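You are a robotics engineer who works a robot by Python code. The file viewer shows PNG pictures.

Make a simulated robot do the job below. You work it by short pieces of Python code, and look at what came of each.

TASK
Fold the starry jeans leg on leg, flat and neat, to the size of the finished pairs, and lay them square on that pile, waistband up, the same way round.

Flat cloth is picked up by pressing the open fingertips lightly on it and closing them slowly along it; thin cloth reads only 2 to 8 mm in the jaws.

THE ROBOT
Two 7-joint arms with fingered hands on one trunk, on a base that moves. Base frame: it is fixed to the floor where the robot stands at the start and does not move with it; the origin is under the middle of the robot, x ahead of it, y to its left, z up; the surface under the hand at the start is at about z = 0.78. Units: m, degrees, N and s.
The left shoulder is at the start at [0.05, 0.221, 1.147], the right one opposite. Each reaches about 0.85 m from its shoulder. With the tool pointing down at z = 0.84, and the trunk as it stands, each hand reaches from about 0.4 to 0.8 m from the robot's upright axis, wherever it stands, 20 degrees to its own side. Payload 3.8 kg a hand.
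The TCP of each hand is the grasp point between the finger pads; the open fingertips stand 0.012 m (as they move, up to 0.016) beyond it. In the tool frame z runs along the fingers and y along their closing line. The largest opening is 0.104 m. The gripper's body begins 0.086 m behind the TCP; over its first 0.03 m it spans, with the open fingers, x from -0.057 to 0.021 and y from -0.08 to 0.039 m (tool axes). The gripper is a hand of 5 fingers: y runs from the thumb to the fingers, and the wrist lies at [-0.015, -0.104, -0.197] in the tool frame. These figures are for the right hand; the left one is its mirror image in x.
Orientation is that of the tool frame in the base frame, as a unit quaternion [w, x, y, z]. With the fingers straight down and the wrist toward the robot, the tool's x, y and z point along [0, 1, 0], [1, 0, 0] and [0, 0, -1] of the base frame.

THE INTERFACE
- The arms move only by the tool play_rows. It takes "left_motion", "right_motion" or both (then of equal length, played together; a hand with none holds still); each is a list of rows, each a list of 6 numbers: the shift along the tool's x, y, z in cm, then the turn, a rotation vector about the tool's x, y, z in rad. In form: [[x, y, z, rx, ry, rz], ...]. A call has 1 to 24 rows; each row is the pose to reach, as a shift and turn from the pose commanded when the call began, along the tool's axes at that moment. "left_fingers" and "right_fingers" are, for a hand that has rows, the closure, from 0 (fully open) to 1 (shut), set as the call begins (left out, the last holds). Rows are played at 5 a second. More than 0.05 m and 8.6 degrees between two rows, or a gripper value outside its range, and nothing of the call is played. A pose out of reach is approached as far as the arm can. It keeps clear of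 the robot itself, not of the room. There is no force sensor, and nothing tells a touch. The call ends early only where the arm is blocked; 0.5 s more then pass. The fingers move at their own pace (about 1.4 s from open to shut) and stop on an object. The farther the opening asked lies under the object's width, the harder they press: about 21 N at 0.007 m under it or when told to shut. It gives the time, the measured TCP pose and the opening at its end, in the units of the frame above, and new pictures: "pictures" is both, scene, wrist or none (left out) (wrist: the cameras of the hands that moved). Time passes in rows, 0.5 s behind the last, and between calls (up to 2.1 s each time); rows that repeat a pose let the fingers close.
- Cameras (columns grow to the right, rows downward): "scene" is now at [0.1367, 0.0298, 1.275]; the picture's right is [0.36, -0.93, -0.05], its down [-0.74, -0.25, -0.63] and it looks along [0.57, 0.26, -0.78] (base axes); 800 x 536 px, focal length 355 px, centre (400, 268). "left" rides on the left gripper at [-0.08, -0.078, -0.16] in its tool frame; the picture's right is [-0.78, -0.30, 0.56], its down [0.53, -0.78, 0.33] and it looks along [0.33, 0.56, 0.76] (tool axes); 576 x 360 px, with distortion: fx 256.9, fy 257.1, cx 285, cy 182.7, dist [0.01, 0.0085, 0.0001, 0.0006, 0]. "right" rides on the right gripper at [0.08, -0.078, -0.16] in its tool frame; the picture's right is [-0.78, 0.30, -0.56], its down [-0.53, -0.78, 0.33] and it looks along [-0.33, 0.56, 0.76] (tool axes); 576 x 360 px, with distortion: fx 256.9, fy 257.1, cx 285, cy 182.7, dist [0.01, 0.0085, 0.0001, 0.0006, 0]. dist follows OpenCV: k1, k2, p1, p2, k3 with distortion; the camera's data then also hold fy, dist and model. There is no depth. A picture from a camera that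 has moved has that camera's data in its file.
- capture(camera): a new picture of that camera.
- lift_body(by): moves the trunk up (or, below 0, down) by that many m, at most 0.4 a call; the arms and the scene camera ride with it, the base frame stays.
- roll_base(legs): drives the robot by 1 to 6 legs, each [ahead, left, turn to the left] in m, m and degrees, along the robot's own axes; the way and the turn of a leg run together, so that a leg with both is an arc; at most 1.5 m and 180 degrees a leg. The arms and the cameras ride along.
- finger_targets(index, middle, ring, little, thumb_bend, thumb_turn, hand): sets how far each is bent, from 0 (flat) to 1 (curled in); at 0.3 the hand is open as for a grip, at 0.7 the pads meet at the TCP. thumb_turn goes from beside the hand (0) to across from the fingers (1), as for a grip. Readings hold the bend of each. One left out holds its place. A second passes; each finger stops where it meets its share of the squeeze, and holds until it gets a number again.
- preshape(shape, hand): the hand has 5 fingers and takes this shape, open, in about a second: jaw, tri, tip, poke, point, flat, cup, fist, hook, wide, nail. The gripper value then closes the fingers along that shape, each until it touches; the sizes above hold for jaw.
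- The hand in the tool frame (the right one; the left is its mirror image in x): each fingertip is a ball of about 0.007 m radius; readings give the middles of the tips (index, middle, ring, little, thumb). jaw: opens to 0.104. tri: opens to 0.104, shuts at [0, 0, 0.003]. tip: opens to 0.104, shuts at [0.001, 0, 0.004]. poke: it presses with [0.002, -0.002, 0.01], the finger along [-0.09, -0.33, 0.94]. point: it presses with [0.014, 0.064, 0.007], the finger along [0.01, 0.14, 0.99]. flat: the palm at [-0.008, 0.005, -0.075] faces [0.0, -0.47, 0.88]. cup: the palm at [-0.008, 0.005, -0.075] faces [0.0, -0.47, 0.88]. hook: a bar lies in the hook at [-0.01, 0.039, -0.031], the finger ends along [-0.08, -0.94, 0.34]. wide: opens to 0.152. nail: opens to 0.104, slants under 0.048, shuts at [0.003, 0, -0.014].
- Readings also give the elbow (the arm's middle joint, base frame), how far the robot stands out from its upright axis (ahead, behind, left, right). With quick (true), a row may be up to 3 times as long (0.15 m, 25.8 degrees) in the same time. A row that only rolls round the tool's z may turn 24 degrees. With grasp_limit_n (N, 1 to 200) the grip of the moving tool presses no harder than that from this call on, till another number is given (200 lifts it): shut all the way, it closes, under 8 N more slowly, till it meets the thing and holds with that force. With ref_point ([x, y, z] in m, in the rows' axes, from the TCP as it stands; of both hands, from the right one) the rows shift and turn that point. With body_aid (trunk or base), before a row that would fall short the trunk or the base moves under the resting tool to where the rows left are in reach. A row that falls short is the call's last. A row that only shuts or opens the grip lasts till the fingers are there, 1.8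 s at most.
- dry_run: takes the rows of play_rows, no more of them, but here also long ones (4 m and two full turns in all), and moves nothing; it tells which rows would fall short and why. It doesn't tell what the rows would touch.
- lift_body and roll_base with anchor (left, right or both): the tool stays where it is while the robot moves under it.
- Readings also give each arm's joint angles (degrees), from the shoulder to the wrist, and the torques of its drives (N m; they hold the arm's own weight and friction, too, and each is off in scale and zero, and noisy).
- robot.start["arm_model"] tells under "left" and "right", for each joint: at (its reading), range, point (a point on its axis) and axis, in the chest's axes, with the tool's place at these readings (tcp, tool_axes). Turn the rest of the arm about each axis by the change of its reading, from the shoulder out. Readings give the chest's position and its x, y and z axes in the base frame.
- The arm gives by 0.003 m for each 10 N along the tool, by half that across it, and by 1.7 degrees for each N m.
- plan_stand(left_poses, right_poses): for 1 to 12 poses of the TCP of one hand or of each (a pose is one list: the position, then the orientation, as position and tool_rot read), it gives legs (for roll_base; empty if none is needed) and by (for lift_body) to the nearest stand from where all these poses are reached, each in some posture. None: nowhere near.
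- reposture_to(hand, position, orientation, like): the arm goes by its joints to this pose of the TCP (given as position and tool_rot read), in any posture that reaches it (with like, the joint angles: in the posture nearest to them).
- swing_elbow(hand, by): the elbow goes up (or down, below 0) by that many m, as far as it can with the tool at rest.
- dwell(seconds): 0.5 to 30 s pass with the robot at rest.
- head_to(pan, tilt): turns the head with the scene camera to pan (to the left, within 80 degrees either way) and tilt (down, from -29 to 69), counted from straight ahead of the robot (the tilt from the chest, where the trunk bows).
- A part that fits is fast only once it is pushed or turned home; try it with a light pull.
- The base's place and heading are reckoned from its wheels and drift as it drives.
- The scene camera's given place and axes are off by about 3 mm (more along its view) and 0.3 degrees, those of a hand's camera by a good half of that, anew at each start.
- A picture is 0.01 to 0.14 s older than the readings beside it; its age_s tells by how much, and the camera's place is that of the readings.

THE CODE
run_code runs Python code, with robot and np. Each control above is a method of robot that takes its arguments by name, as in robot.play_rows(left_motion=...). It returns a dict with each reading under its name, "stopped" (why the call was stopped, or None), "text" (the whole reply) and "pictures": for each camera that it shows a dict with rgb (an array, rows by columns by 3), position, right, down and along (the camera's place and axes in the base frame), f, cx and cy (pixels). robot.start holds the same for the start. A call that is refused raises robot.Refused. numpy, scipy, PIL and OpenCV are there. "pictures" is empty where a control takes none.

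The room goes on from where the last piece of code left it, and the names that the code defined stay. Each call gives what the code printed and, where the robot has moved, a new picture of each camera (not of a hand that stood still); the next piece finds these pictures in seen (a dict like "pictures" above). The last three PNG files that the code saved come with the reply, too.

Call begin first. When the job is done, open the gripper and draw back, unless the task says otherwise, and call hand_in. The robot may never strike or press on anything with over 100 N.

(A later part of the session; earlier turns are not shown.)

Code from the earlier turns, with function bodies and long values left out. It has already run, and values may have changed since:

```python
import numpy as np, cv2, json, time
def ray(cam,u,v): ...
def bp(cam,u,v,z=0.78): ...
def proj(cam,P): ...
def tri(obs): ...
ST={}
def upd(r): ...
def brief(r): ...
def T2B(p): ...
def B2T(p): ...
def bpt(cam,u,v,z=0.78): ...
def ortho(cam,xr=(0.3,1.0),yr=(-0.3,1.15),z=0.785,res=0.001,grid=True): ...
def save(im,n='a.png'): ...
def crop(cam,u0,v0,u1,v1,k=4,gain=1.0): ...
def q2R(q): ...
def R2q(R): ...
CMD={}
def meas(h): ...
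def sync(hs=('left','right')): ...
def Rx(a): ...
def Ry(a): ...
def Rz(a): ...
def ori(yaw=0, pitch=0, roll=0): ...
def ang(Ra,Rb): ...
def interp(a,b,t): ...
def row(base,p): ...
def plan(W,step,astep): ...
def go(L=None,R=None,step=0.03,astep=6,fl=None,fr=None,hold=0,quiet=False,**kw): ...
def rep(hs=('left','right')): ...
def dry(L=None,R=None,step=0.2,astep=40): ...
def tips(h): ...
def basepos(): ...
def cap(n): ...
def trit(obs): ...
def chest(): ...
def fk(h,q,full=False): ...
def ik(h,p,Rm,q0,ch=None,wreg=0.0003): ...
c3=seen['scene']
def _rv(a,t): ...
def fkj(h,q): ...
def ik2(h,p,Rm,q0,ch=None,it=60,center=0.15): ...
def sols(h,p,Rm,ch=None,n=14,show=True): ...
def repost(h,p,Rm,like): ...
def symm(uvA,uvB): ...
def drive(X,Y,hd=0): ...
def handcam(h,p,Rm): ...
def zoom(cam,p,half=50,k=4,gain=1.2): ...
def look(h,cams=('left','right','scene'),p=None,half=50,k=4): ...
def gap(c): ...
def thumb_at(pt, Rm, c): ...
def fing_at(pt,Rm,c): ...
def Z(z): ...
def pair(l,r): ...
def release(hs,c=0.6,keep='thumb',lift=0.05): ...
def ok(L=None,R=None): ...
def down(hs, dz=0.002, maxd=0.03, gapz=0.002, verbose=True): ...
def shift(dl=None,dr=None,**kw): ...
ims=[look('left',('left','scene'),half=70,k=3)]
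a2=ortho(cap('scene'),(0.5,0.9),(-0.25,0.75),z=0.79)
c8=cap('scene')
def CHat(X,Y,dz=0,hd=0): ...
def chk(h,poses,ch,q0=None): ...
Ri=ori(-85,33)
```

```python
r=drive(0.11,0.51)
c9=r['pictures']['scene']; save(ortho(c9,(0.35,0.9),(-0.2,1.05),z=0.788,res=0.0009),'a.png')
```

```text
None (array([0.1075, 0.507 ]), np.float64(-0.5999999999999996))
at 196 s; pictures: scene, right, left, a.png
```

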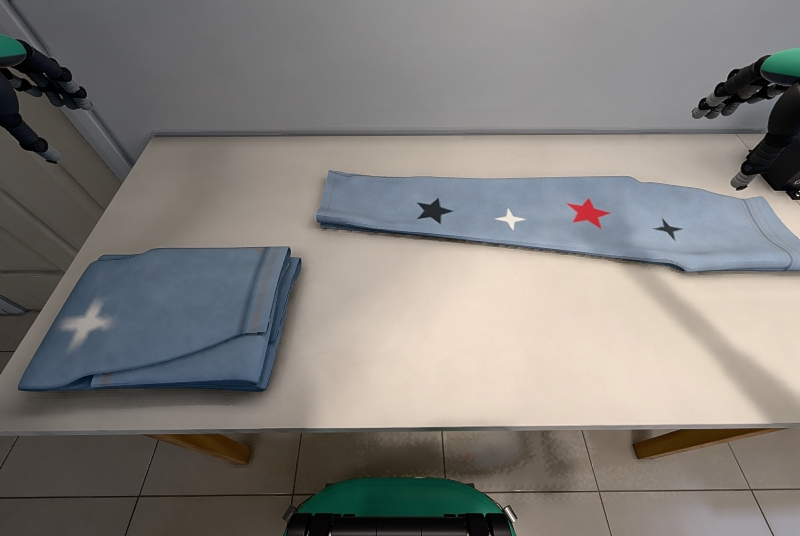

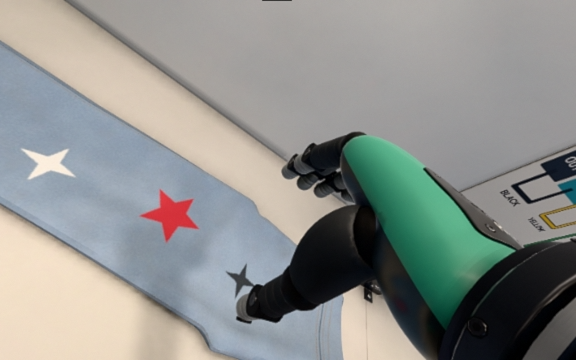

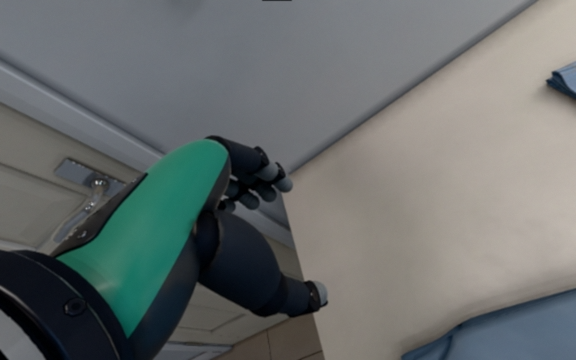

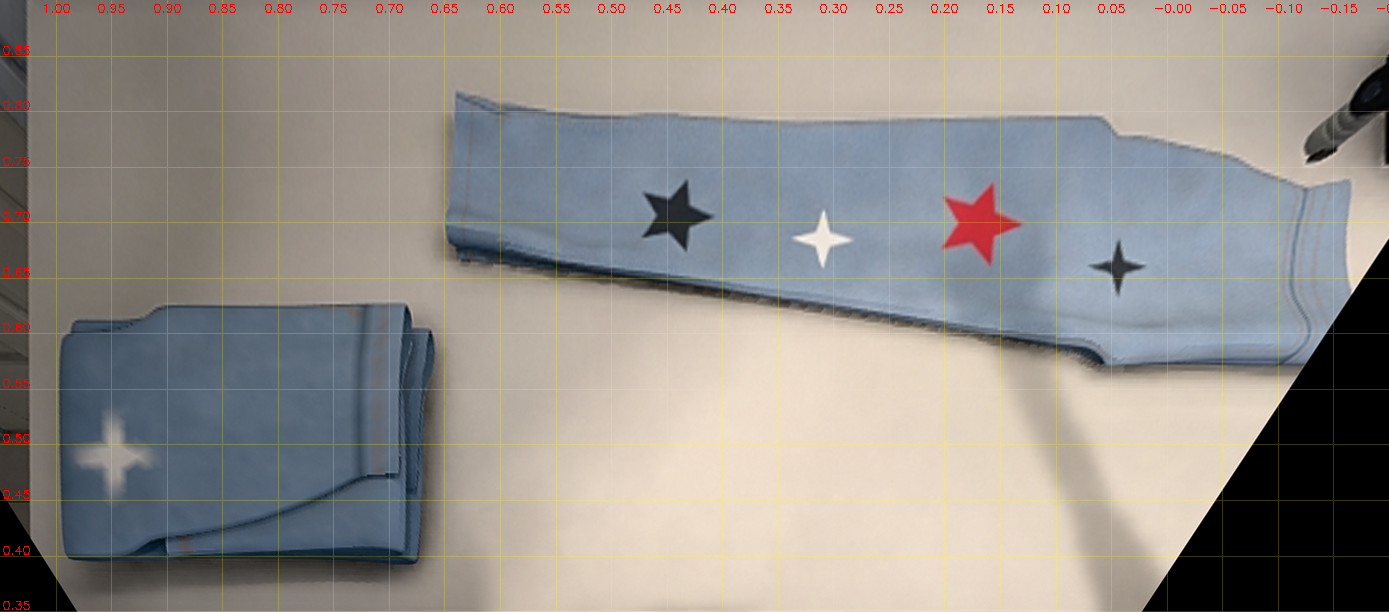

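```python
Ri=ori(-82,33)
WL=[((0.72,0.74,0.93),ori(-50,20)),(thumb_at((0.735,0.70,0.84),Ri,0.55),Ri)]
WR=[((0.70,0.40,0.92),ori(0,0,8)),((0.727,0.52,0.83),ori(0,1,8))]
if ok(WL,WR): go(L=WL,R=WR,fl=0.55,fr=0.05)
print(tips('right'))
```

```text
left t=200.2 p [0.7393 0.673  0.8586] d(mm) [ 0.9 -2.8 -0.1] da 0.4 w 0.0471 bend [0.52, 0.52, 0.52, 0.52, 0.51, 1.0] q [61.5, 24.5, -21.4, 44.7, 101.6, -86.3, -86.0] elb [0.3978 0.8342 0.9747]
right t=200.2 p [0.726  0.519  0.8283] d(mm) [-1.  -1.  -1.7] da 0.3 w 0.0976 bend [0.32, 0.32, 0.32, 0.32, 0.32, 0.97] q [73.3, 19.0, -71.6, 82.9, 34.4, -69.7, 64.8] elb [0.4229 0.2136 1.0022]
[[0.7828 0.5263 0.8262]
 [0.7813 0.5085 0.8243]
 [0.7835 0.4916 0.8256]
 [0.7824 0.474  0.8415]
 [0.6697 0.5192 0.8258]]
at 200 s; pictures: scene, right, left
```

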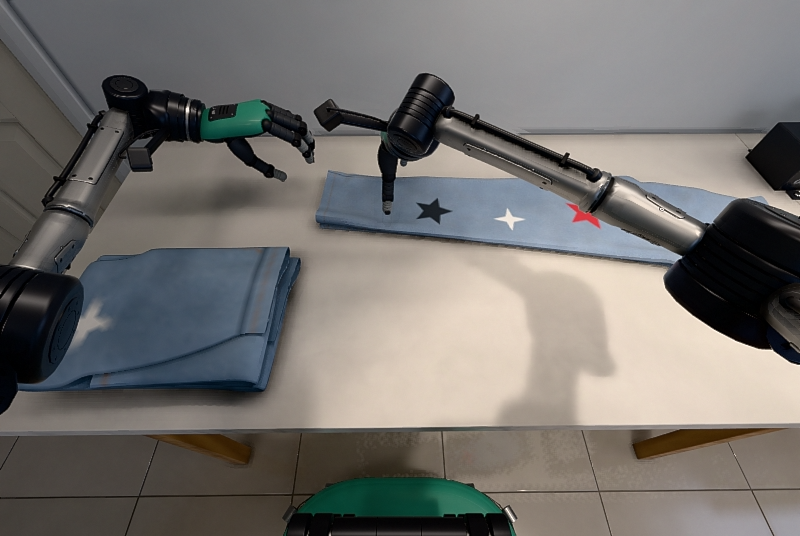

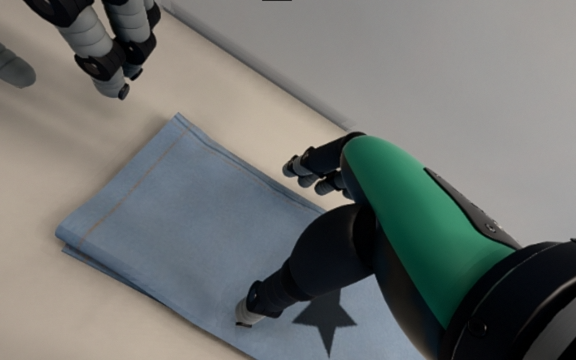

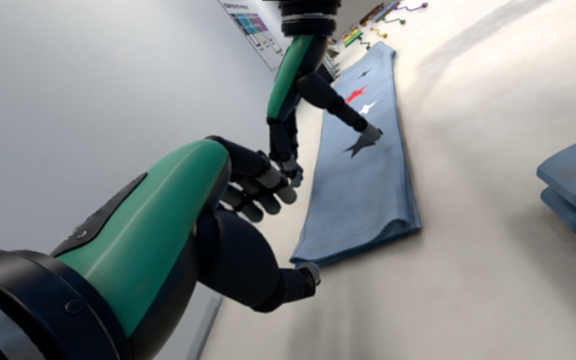

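```python
WL=(thumb_at((0.735,0.69,0.80),Ri,0.55),Ri)
if ok(WL,None): go(L=WL,step=0.01)
go(R=((0.725,0.52,0.803),ori(0,1,6)),step=0.008); down(['right'],gapz=0.0015,verbose=False); rep(['right'])
ims=[]
for cc in (0.25,0.45,0.65):
    go(R=(None,None),fr=cc,hold=2,grasp_limit_n=7)
    ims.append(np.hstack([zoom(cap('left'),(0.73,0.60,0.79),90,3),zoom(cap('right'),(0.73,0.58,0.79),90,3)]))
save(np.vstack(ims))
```

```text
left t=201.8 p [0.7391 0.6642 0.8186] d(mm) [ 0.7 -1.6 -0.1] da 0.4 w 0.0471 bend [0.52, 0.52, 0.52, 0.52, 0.51, 1.0] q [61.4, 21.5, -21.7, 37.5, 100.5, -85.1, -92.4] elb [0.4024 0.8196 0.9741]
right t=203.0 p [0.7259 0.5206 0.8023] d(mm) [ 0.9  0.6 -0.7] da 0.3 w 0.0976 bend [0.32, 0.32, 0.32, 0.32, 0.32, 0.97] q [71.6, 17.7, -73.2, 80.7, 31.8, -68.6, 65.1] elb [0.4209 0.2211 0.9964]
right t=205.7 p [0.7266 0.5204 0.7948] d(mm) [1.6 0.4 1.8] da 0.2 w 0.0977 bend [0.32, 0.32, 0.32, 0.32, 0.32, 0.97] q [71.0, 17.5, -73.4, 80.1, 31.2, -67.8, 65.3] elb [0.4213 0.2202 0.9923]
right t=206.8 p [0.7251 0.5208 0.7965] d(mm) [0.1 0.8 3.5] da 0.5 w 0.0833 bend [0.41, 0.39, 0.42, 0.42, 0.38, 0.99] q [71.0, 17.5, -73.3, 80.1, 31.5, -68.0, 65.1] elb [0.4213 0.2202 0.9923]
right t=208.0 p [0.7248 0.5212 0.7965] d(mm) [-0.2  1.2  3.5] da 0.2 w 0.0594 bend [0.47, 0.45, 0.47, 0.48, 0.49, 1.0] q [71.0, 17.5, -73.4, 80.1, 31.3, -67.9, 65.2] elb [0.4213 0.2202 0.9923]
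right t=209.2 p [0.725  0.5208 0.7963] d(mm) [-0.   0.8  3.3] da 0.3 w 0.0346 bend [0.59, 0.57, 0.59, 0.6, 0.58, 1.0] q [71.0, 17.6, -73.4, 80.2, 31.2, -67.9, 65.3] elb [0.4212 0.22   0.9938]
at 209 s; pictures: scene, right, left, a.png
```

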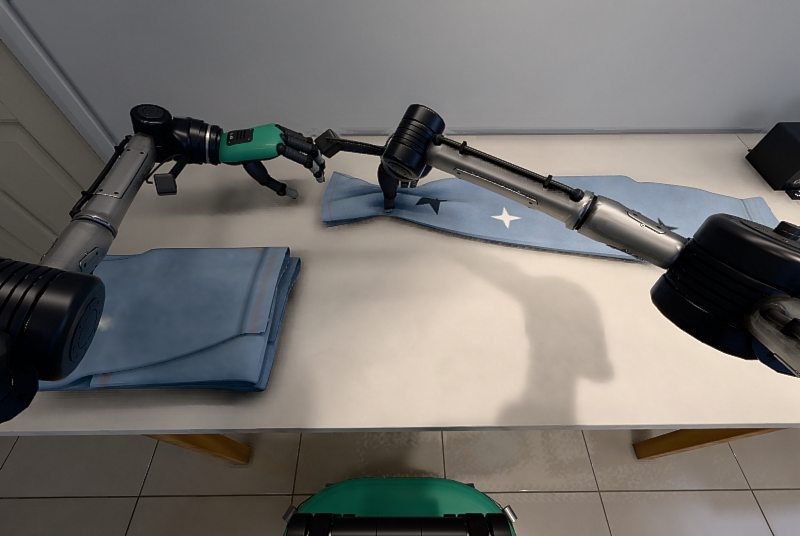

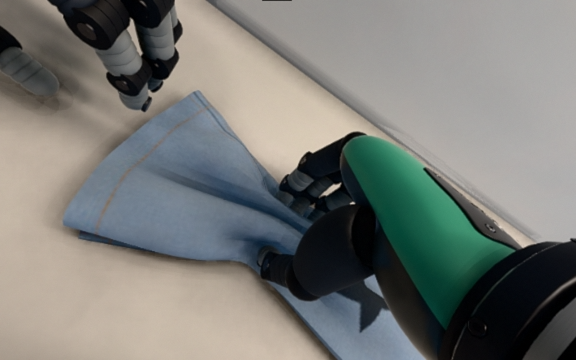

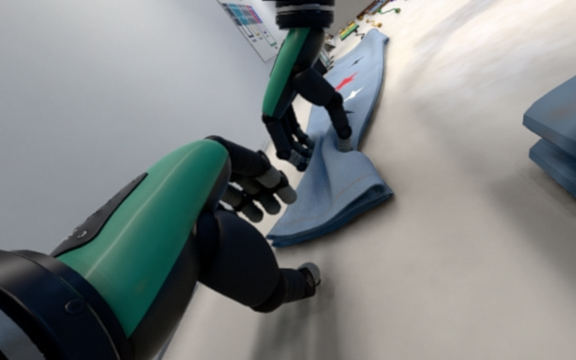

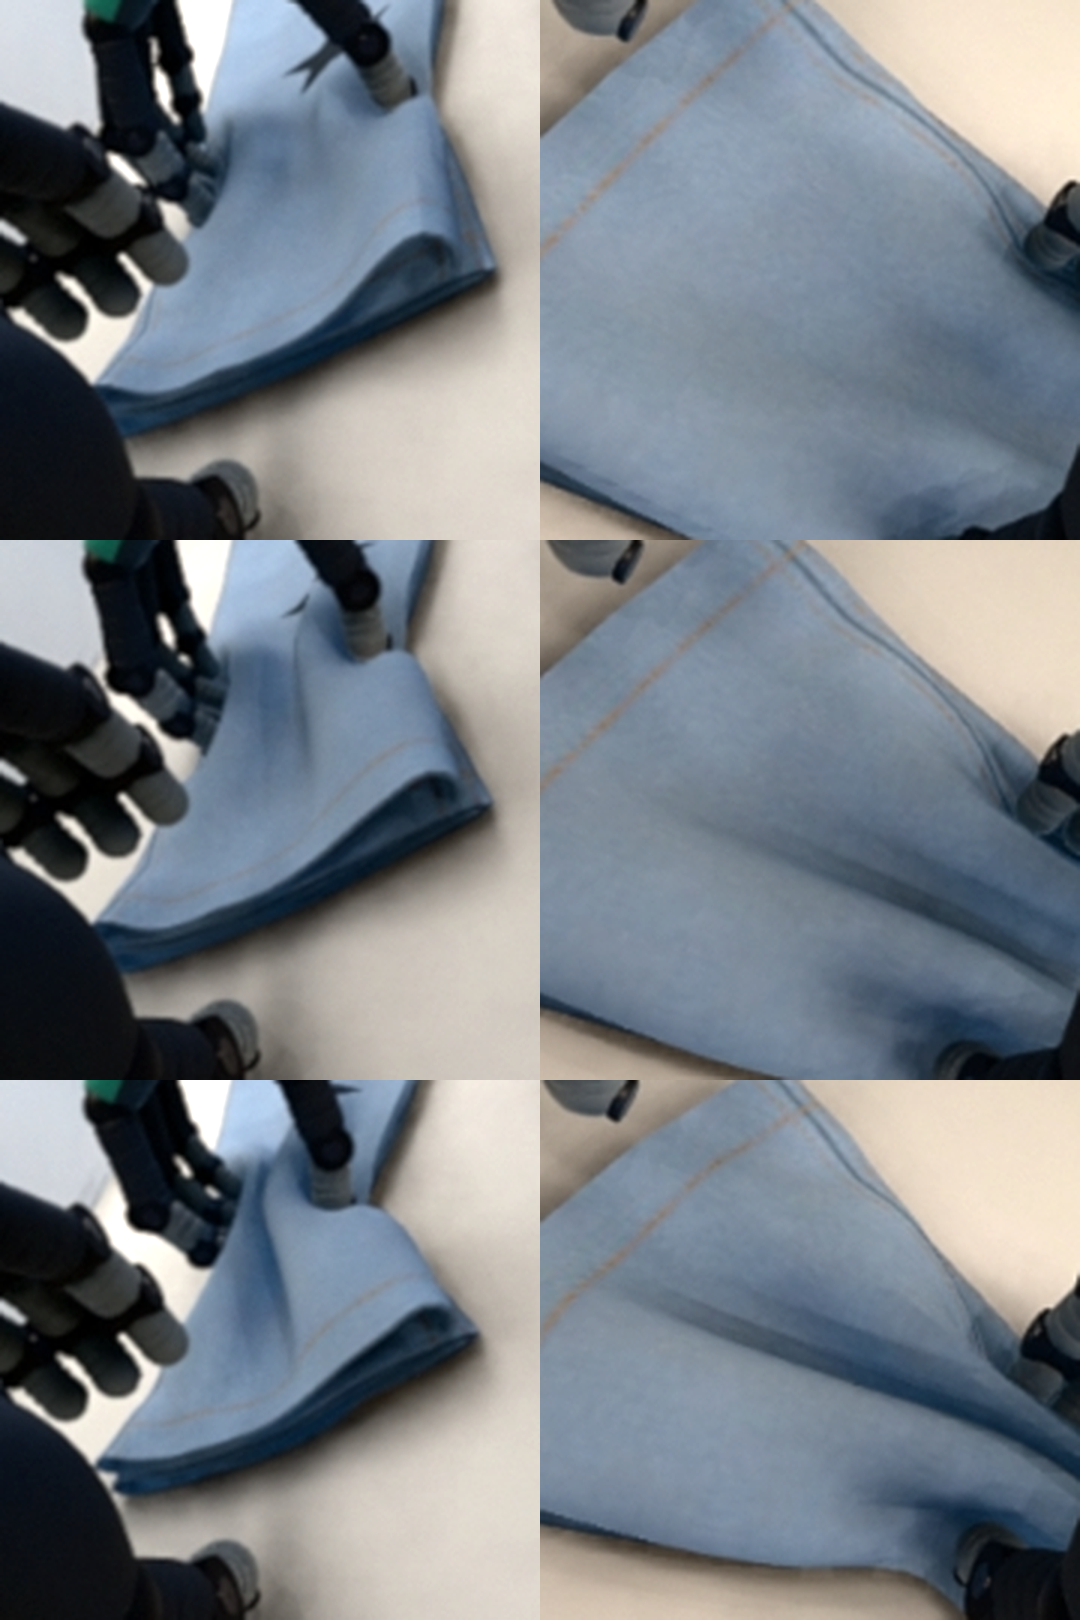

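```python
ims=[]
go(R=(None,None),fr=0.9,hold=4,grasp_limit_n=5)
ims.append(np.hstack([zoom(cap('left'),(0.73,0.60,0.79),90,3),zoom(cap('right'),(0.73,0.58,0.79),90,3)]))
go(R=((0.725,0.52,0.825),ori(0,1,12)),step=0.006,hold=1)
ims.append(np.hstack([zoom(cap('left'),(0.73,0.60,0.80),90,3),zoom(cap('right'),(0.73,0.58,0.80),90,3)]))
save(np.vstack(ims))
```

```text
right t=210.7 p [0.7252 0.5207 0.7965] d(mm) [0.2 0.7 3.5] da 0.3 w 0.0251 bend [0.61, 0.6, 0.62, 0.63, 0.6, 1.0] q [71.0, 17.6, -73.4, 80.2, 31.2, -67.8, 65.2] elb [0.4212 0.22   0.9938]
right t=212.3 p [0.7252 0.5206 0.8244] d(mm) [ 0.2  0.6 -0.6] da 0.2 w 0.022 bend [0.63, 0.63, 0.65, 0.66, 0.62, 1.0] q [71.4, 21.1, -70.5, 84.5, 35.2, -66.2, 66.1] elb [0.4194 0.2038 0.997 ]
at 212 s; pictures: scene, right, a.png
```

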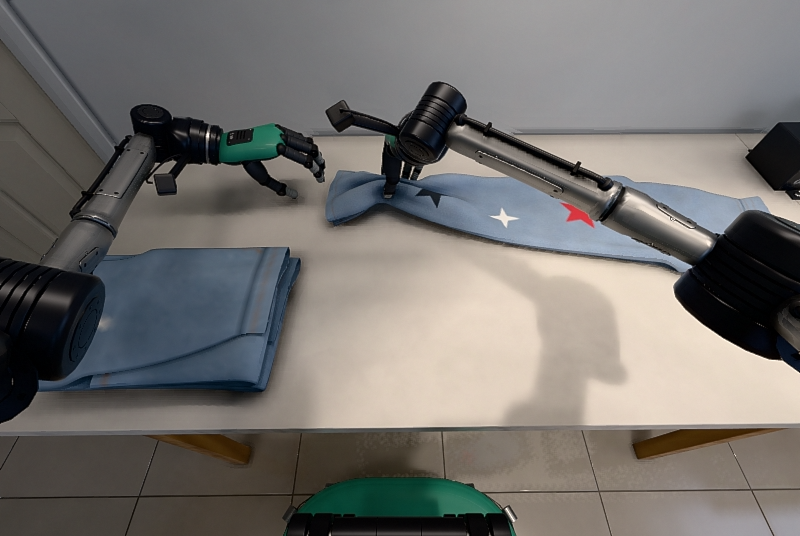

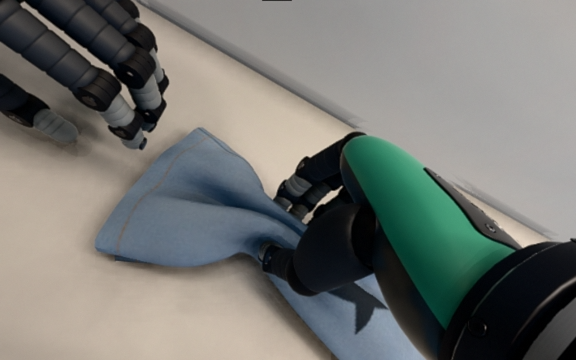

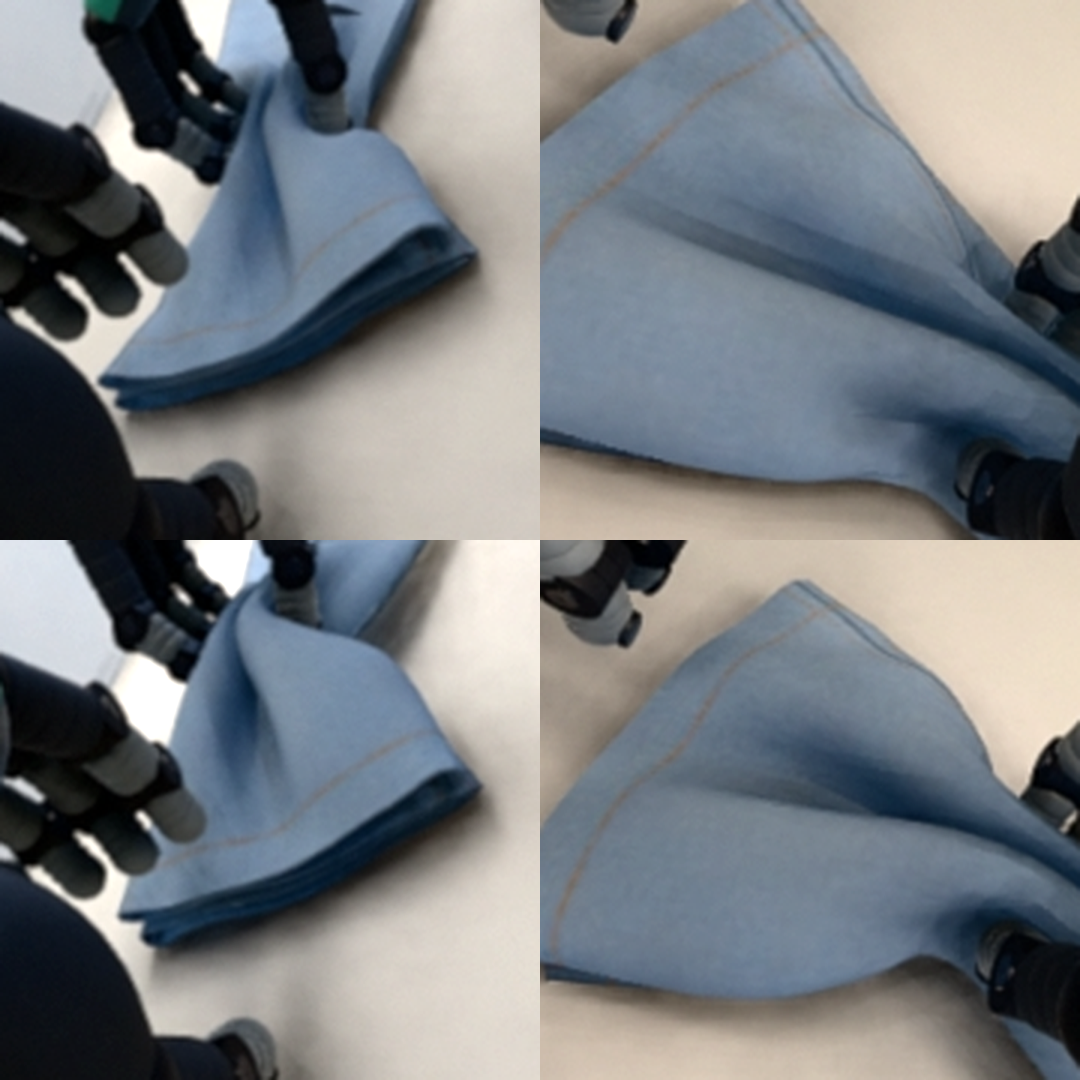

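```python
W=((0.725,0.512,0.855),ori(0,1,28))
if ok(None,W): go(R=W,step=0.006,astep=3,hold=1)
cl=cap('left');cr=cap('right');sc=cap('scene')
save(np.hstack([zoom(cl,(0.73,0.60,0.81),90,3),zoom(cr,(0.73,0.58,0.81),90,3),zoom(sc,(0.73,0.6,0.81),54,5)]))
```

```text
right t=214.8 p [0.7249 0.5128 0.8544] d(mm) [-0.1  0.8 -0.6] da 0.2 w 0.022 bend [0.63, 0.63, 0.65, 0.66, 0.62, 1.0] q [66.2, 28.7, -62.9, 90.5, 42.5, -55.8, 66.4] elb [0.3973 0.1643 0.9842]
at 215 s; pictures: scene, right, a.png
```

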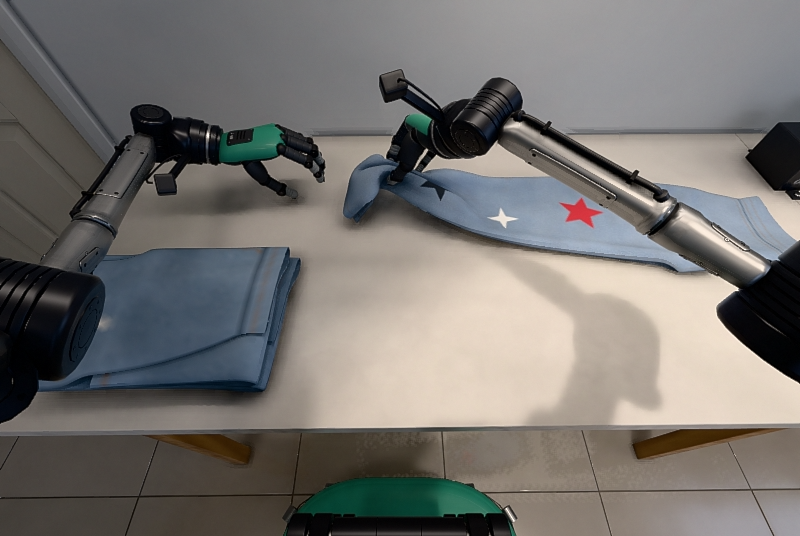

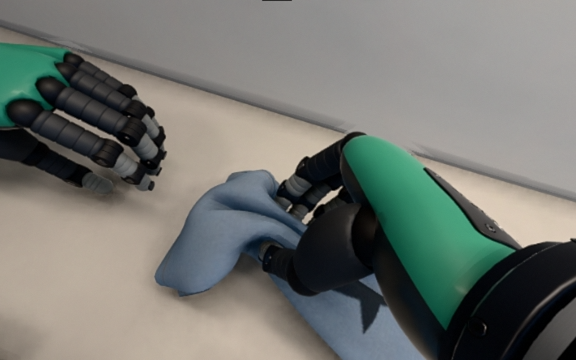

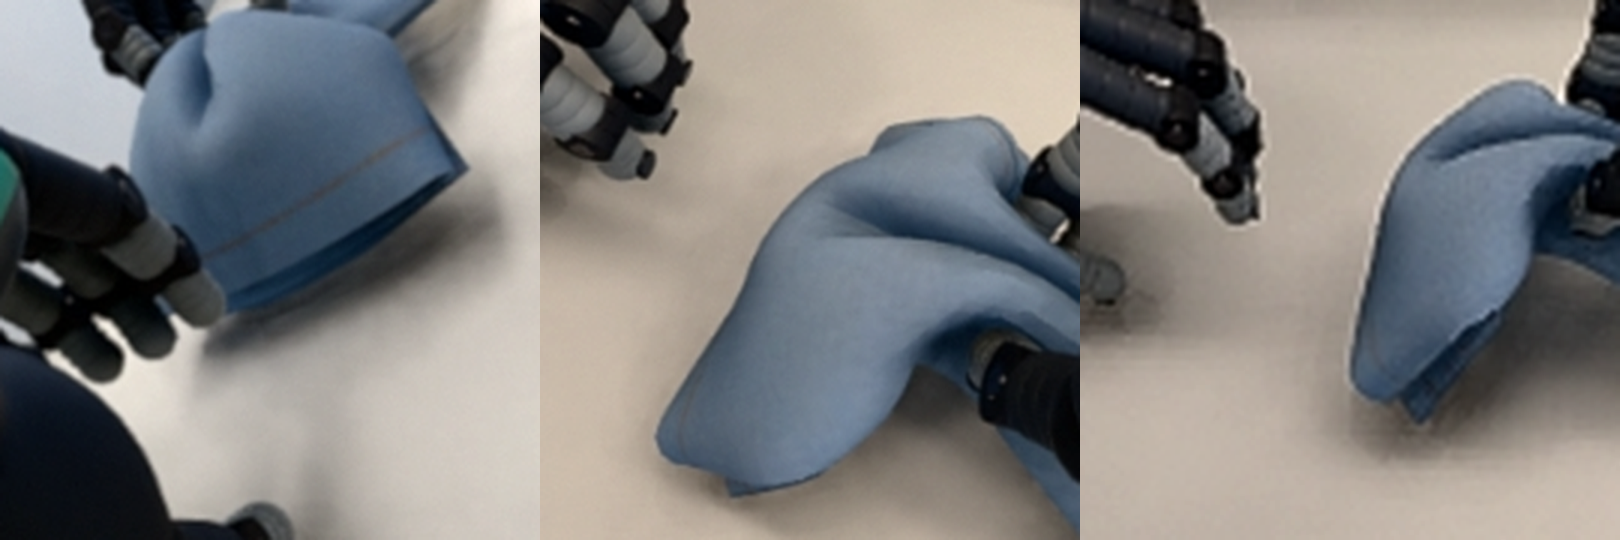

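```python
WL=((0.70,0.74,0.88),ori(-65,25))
if ok(WL,None): go(L=WL)
W=[((0.727,0.575,0.862),ori(0,1,24))]
if ok(None,W): go(R=W,step=0.008,astep=3,hold=1)
def views(p,cams=('left','right','scene')):
    return np.hstack([zoom(cap(c),p,54 if c=='scene' else 90,5 if c=='scene' else 3) for c in cams])
ims=[views((0.73,0.63,0.81))]
go(R=[((0.727,0.573,0.846),ori(0,1,24)),((0.727,0.55,0.825),ori(0,1,18)),((0.727,0.542,0.808),ori(0,1,10))],step=0.006,astep=3,hold=1)
ims.append(views((0.73,0.63,0.80))); save(np.vstack(ims))
```

```text
left t=216.1 p [0.7006 0.7374 0.8804] d(mm) [ 0.6 -2.6  0.4] da 0.2 w 0.0471 bend [0.52, 0.52, 0.52, 0.52, 0.51, 1.0] q [42.8, 41.8, -15.6, 79.7, 98.5, -72.1, -61.4] elb [0.3156 0.9137 0.9493]
right t=218.3 p [0.7271 0.5759 0.8601] d(mm) [ 0.1  0.9 -1.9] da 0.5 w 0.0219 bend [0.63, 0.63, 0.65, 0.66, 0.62, 1.0] q [71.2, 17.3, -66.6, 83.3, 38.0, -61.5, 70.0] elb [0.4214 0.2228 0.9983]
right t=221.4 p [0.7271 0.5438 0.8102] d(mm) [0.1 1.8 2.2] da 0.4 w 0.0212 bend [0.63, 0.63, 0.66, 0.67, 0.63, 1.0] q [71.3, 15.9, -71.9, 79.5, 32.4, -66.6, 66.5] elb [0.4199 0.2278 0.9914]
at 222 s; pictures: scene, right, left, a.png
```

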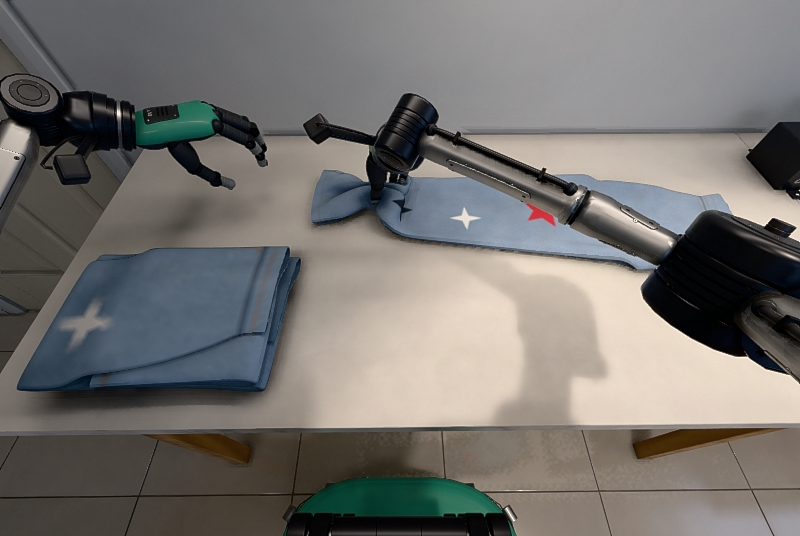

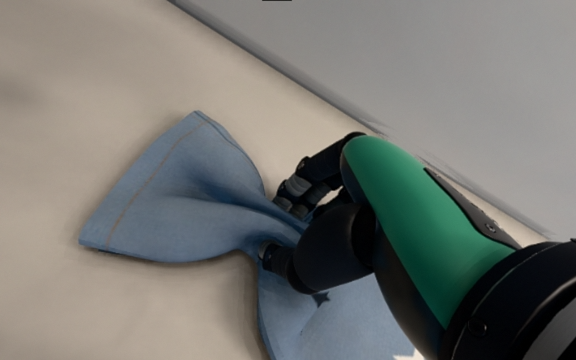

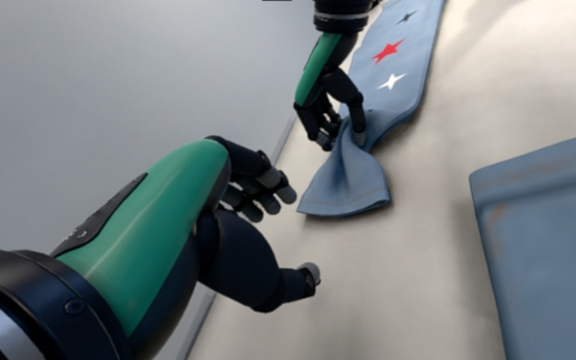

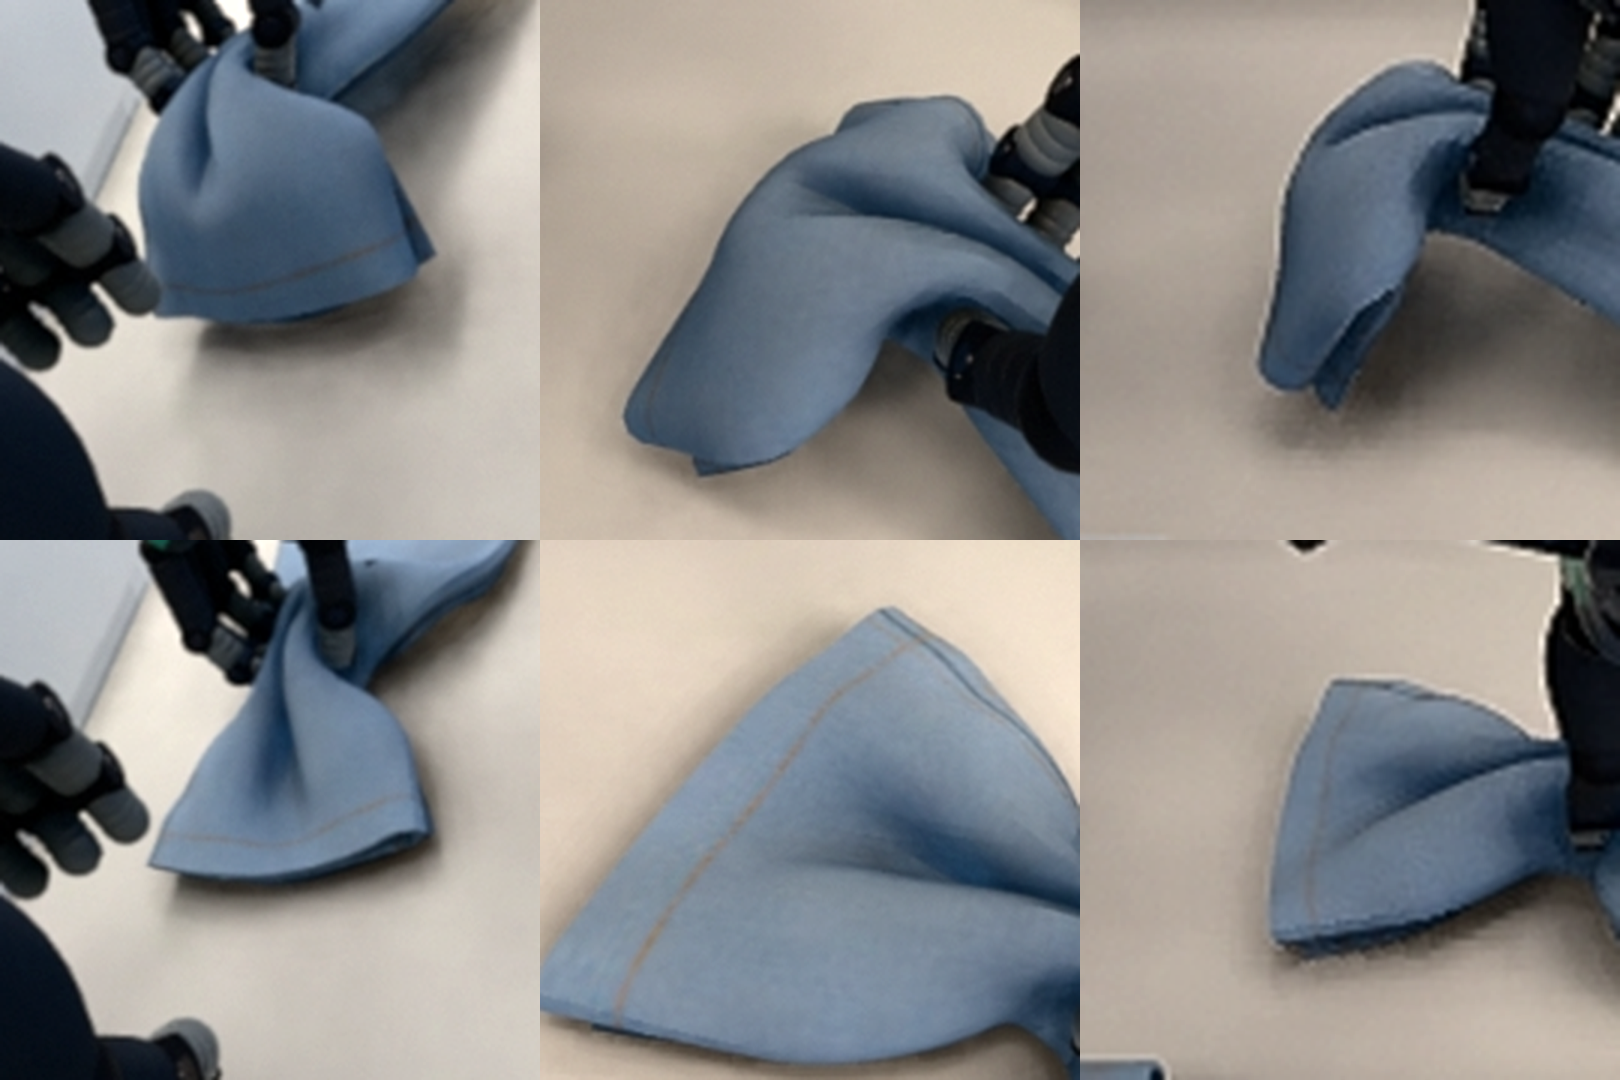

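```python
go(R=[((0.727,0.586,0.803),ori(0,1,6)),((0.727,0.588,0.7955),ori(0,1,6))],step=0.006,astep=3,hold=1)
ims=[views((0.73,0.63,0.79))]
for cc in (0.55,0.3,0.05):
    go(R=(None,None),fr=cc,hold=1,grasp_limit_n=7,quiet=True)
rep(['right']); ims.append(views((0.73,0.63,0.79)))
shift(None,(0,0,0.04),step=0.008); ims.append(views((0.73,0.63,0.79))); save(np.vstack(ims))
```

```text
right t=224.1 p [0.7266 0.5883 0.7979] d(mm) [-0.4  0.3  2.4] da 0.7 w 0.0212 bend [0.63, 0.63, 0.65, 0.66, 0.63, 1.0] q [73.2, 5.6, -75.2, 69.4, 29.6, -67.9, 67.7] elb [0.4293 0.2832 0.9992]
right t=229.4 p [0.7274 0.5887 0.7953] d(mm) [ 0.4  0.7 -0.2] da 0.4 w 0.0952 bend [0.32, 0.32, 0.32, 0.32, 0.34, 0.97] q [73.0, 5.7, -75.3, 69.4, 29.5, -67.8, 67.7] elb [0.4323 0.2818 0.9933]
right t=230.8 p [0.7268 0.5888 0.8356] d(mm) [-0.2  0.8  0.1] da 0.4 w 0.0952 bend [0.32, 0.32, 0.32, 0.32, 0.34, 0.97] q [75.5, 6.3, -72.8, 72.5, 31.4, -72.4, 66.4] elb [0.435  0.277  1.0122]
at 231 s; pictures: scene, right, a.png
```

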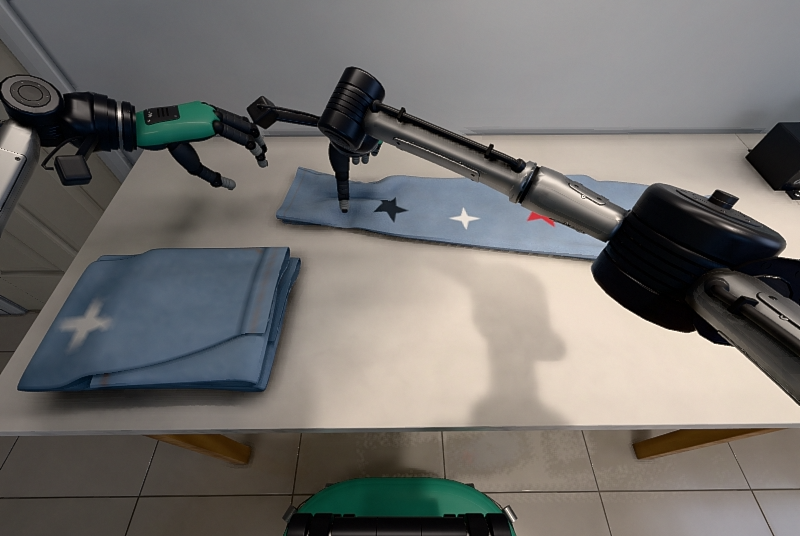

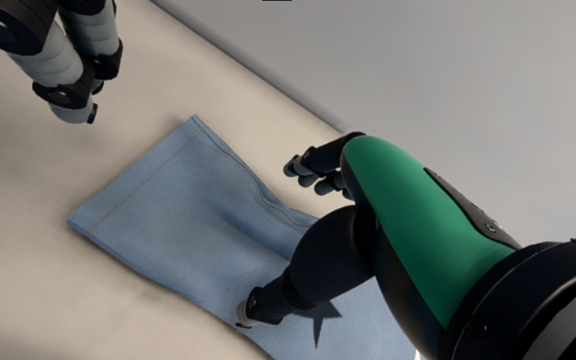

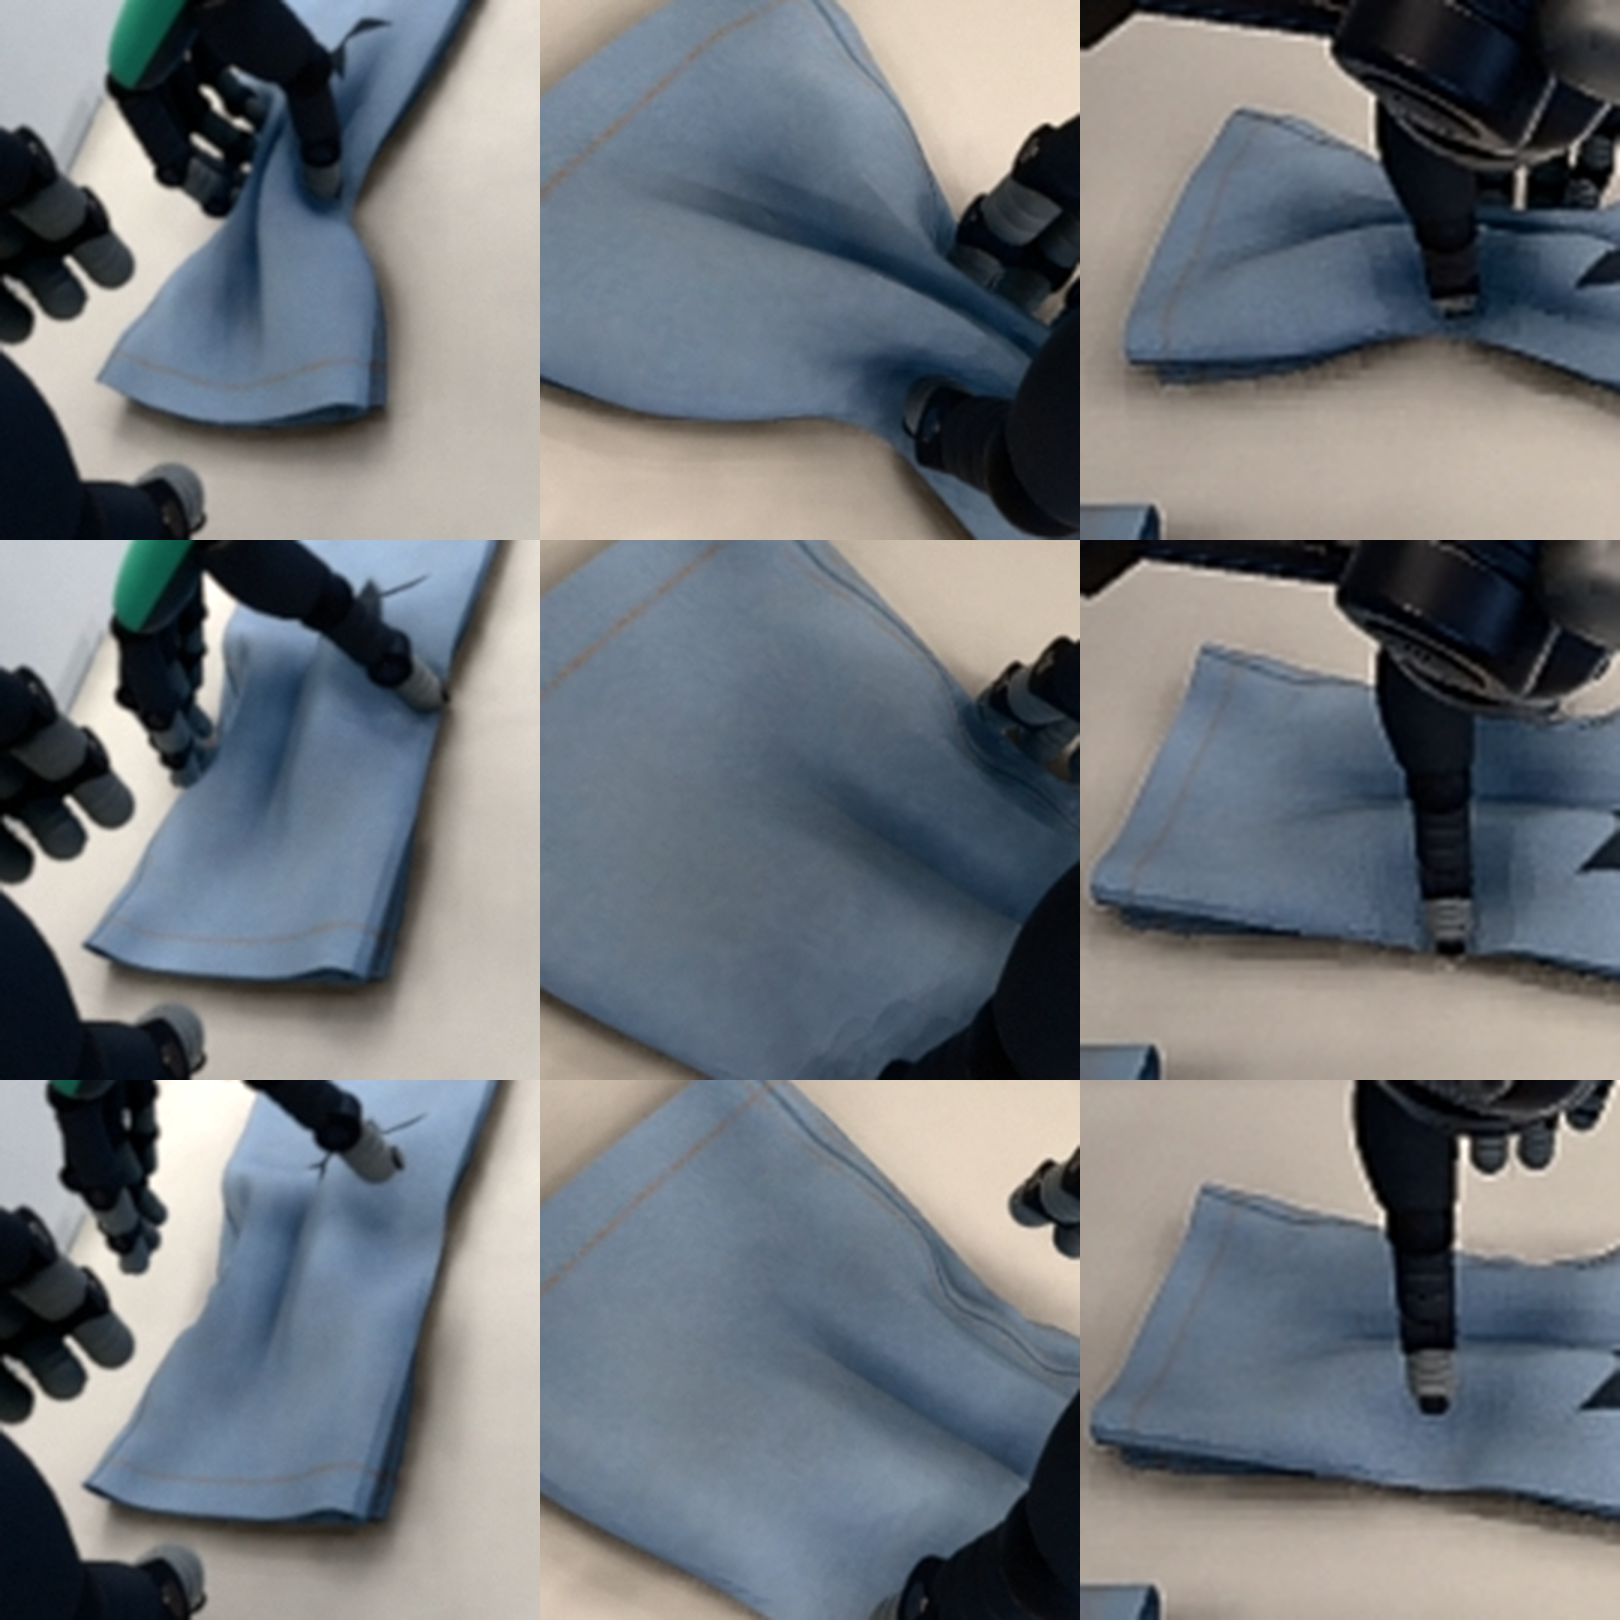

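```python
Rm=ori(0,1,6)
def iron(h,T,Rm,c0,c1,n=3,gapz=0.0012):
    # thumb stays at T (x,y), fingers stroke away from it
    key='L' if h=='left' else 'R'; fk_='fl' if h=='left' else 'fr'
    p=thumb_at((T[0],T[1],0.82),Rm,c0)
    go(**{key:(p,Rm),fk_:c0},quiet=True,hold=1); p=p.copy(); p[2]=T[2]+0.006
    go(**{key:(p,Rm)},step=0.008,quiet=True); down([h],gapz=gapz,maxd=0.012,verbose=False); z=CMD[h][0][2]
    for cc in np.linspace(c0,c1,n+1)[1:]:
        p=thumb_at((T[0],T[1],0.8),Rm,cc); p[2]=z
        go(**{key:(p,Rm),fk_:cc},step=0.004,quiet=True)
    rep([h]); go(**{key:(CMD[h][0]+Z(0.035),None)},step=0.01,quiet=True)
iron('right',(0.695,0.595,0.797),Rm,0.42,0.05)
ims=[views((0.73,0.62,0.79))]
save(np.vstack(ims))
```

```text
right t=237.6 p [0.7515 0.5957 0.7945] d(mm) [ 0.6  1.  -0.5] da 0.1 w 0.0947 bend [0.32, 0.32, 0.32, 0.33, 0.37, 0.98] q [74.8, 0.9, -74.7, 59.4, 30.9, -64.3, 64.1] elb [0.4332 0.3064 1.0044]
at 239 s; pictures: scene, right, a.png
```

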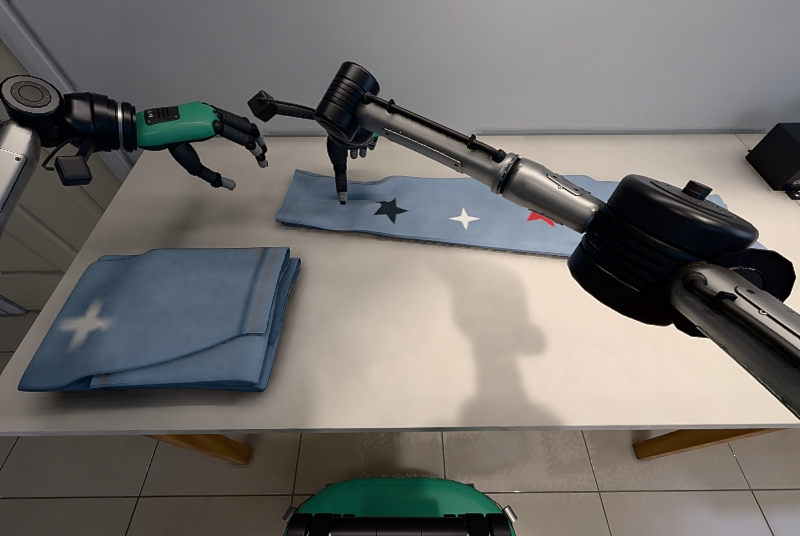

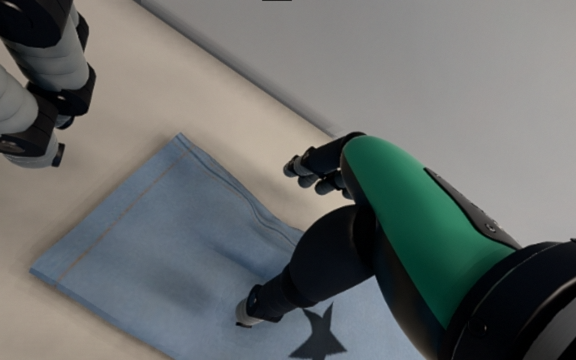

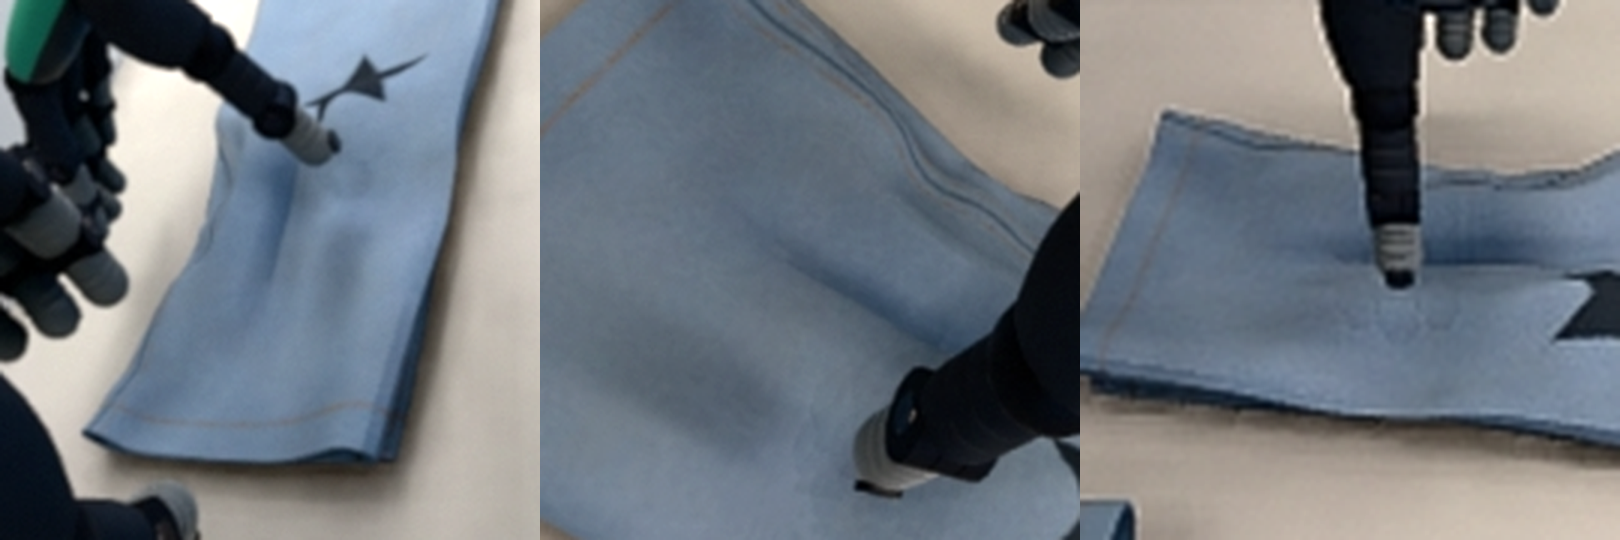

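```python
W=[((0.68,0.40,0.95),ori(10,10)),((0.60,0.16,1.0),ori(15,10))]
if ok(None,W): go(R=W,fr=0.5)
go(L=((0.68,0.76,0.95),ori(-65,15)))
r=drive(0.11,0.56)
c10=cap('scene'); save(ortho(c10,(0.5,0.9),(-0.15,0.85),z=0.788,res=0.0007),'a.png')
```

```text
right t=242.7 p [0.6001 0.1595 0.9995] d(mm) [ 0.1 -0.5 -0.5] da 0.3 w 0.0519 bend [0.5, 0.5, 0.5, 0.5, 0.5, 1.0] q [71.2, 96.0, -53.5, 121.6, 85.6, -49.2, 15.2] elb [ 0.1652 -0.0097  1.1364]
left t=243.7 p [0.6807 0.758  0.9493] d(mm) [ 0.7 -2.  -0.7] da 0.1 w 0.0471 bend [0.52, 0.52, 0.52, 0.52, 0.51, 1.0] q [51.4, 47.8, -18.0, 86.3, 94.6, -81.2, -48.1] elb [0.3244 0.9367 0.9883]
None (array([0.1077, 0.5595]), np.float64(-0.29999999999999893))
at 245 s; pictures: scene, right, left, a.png
```

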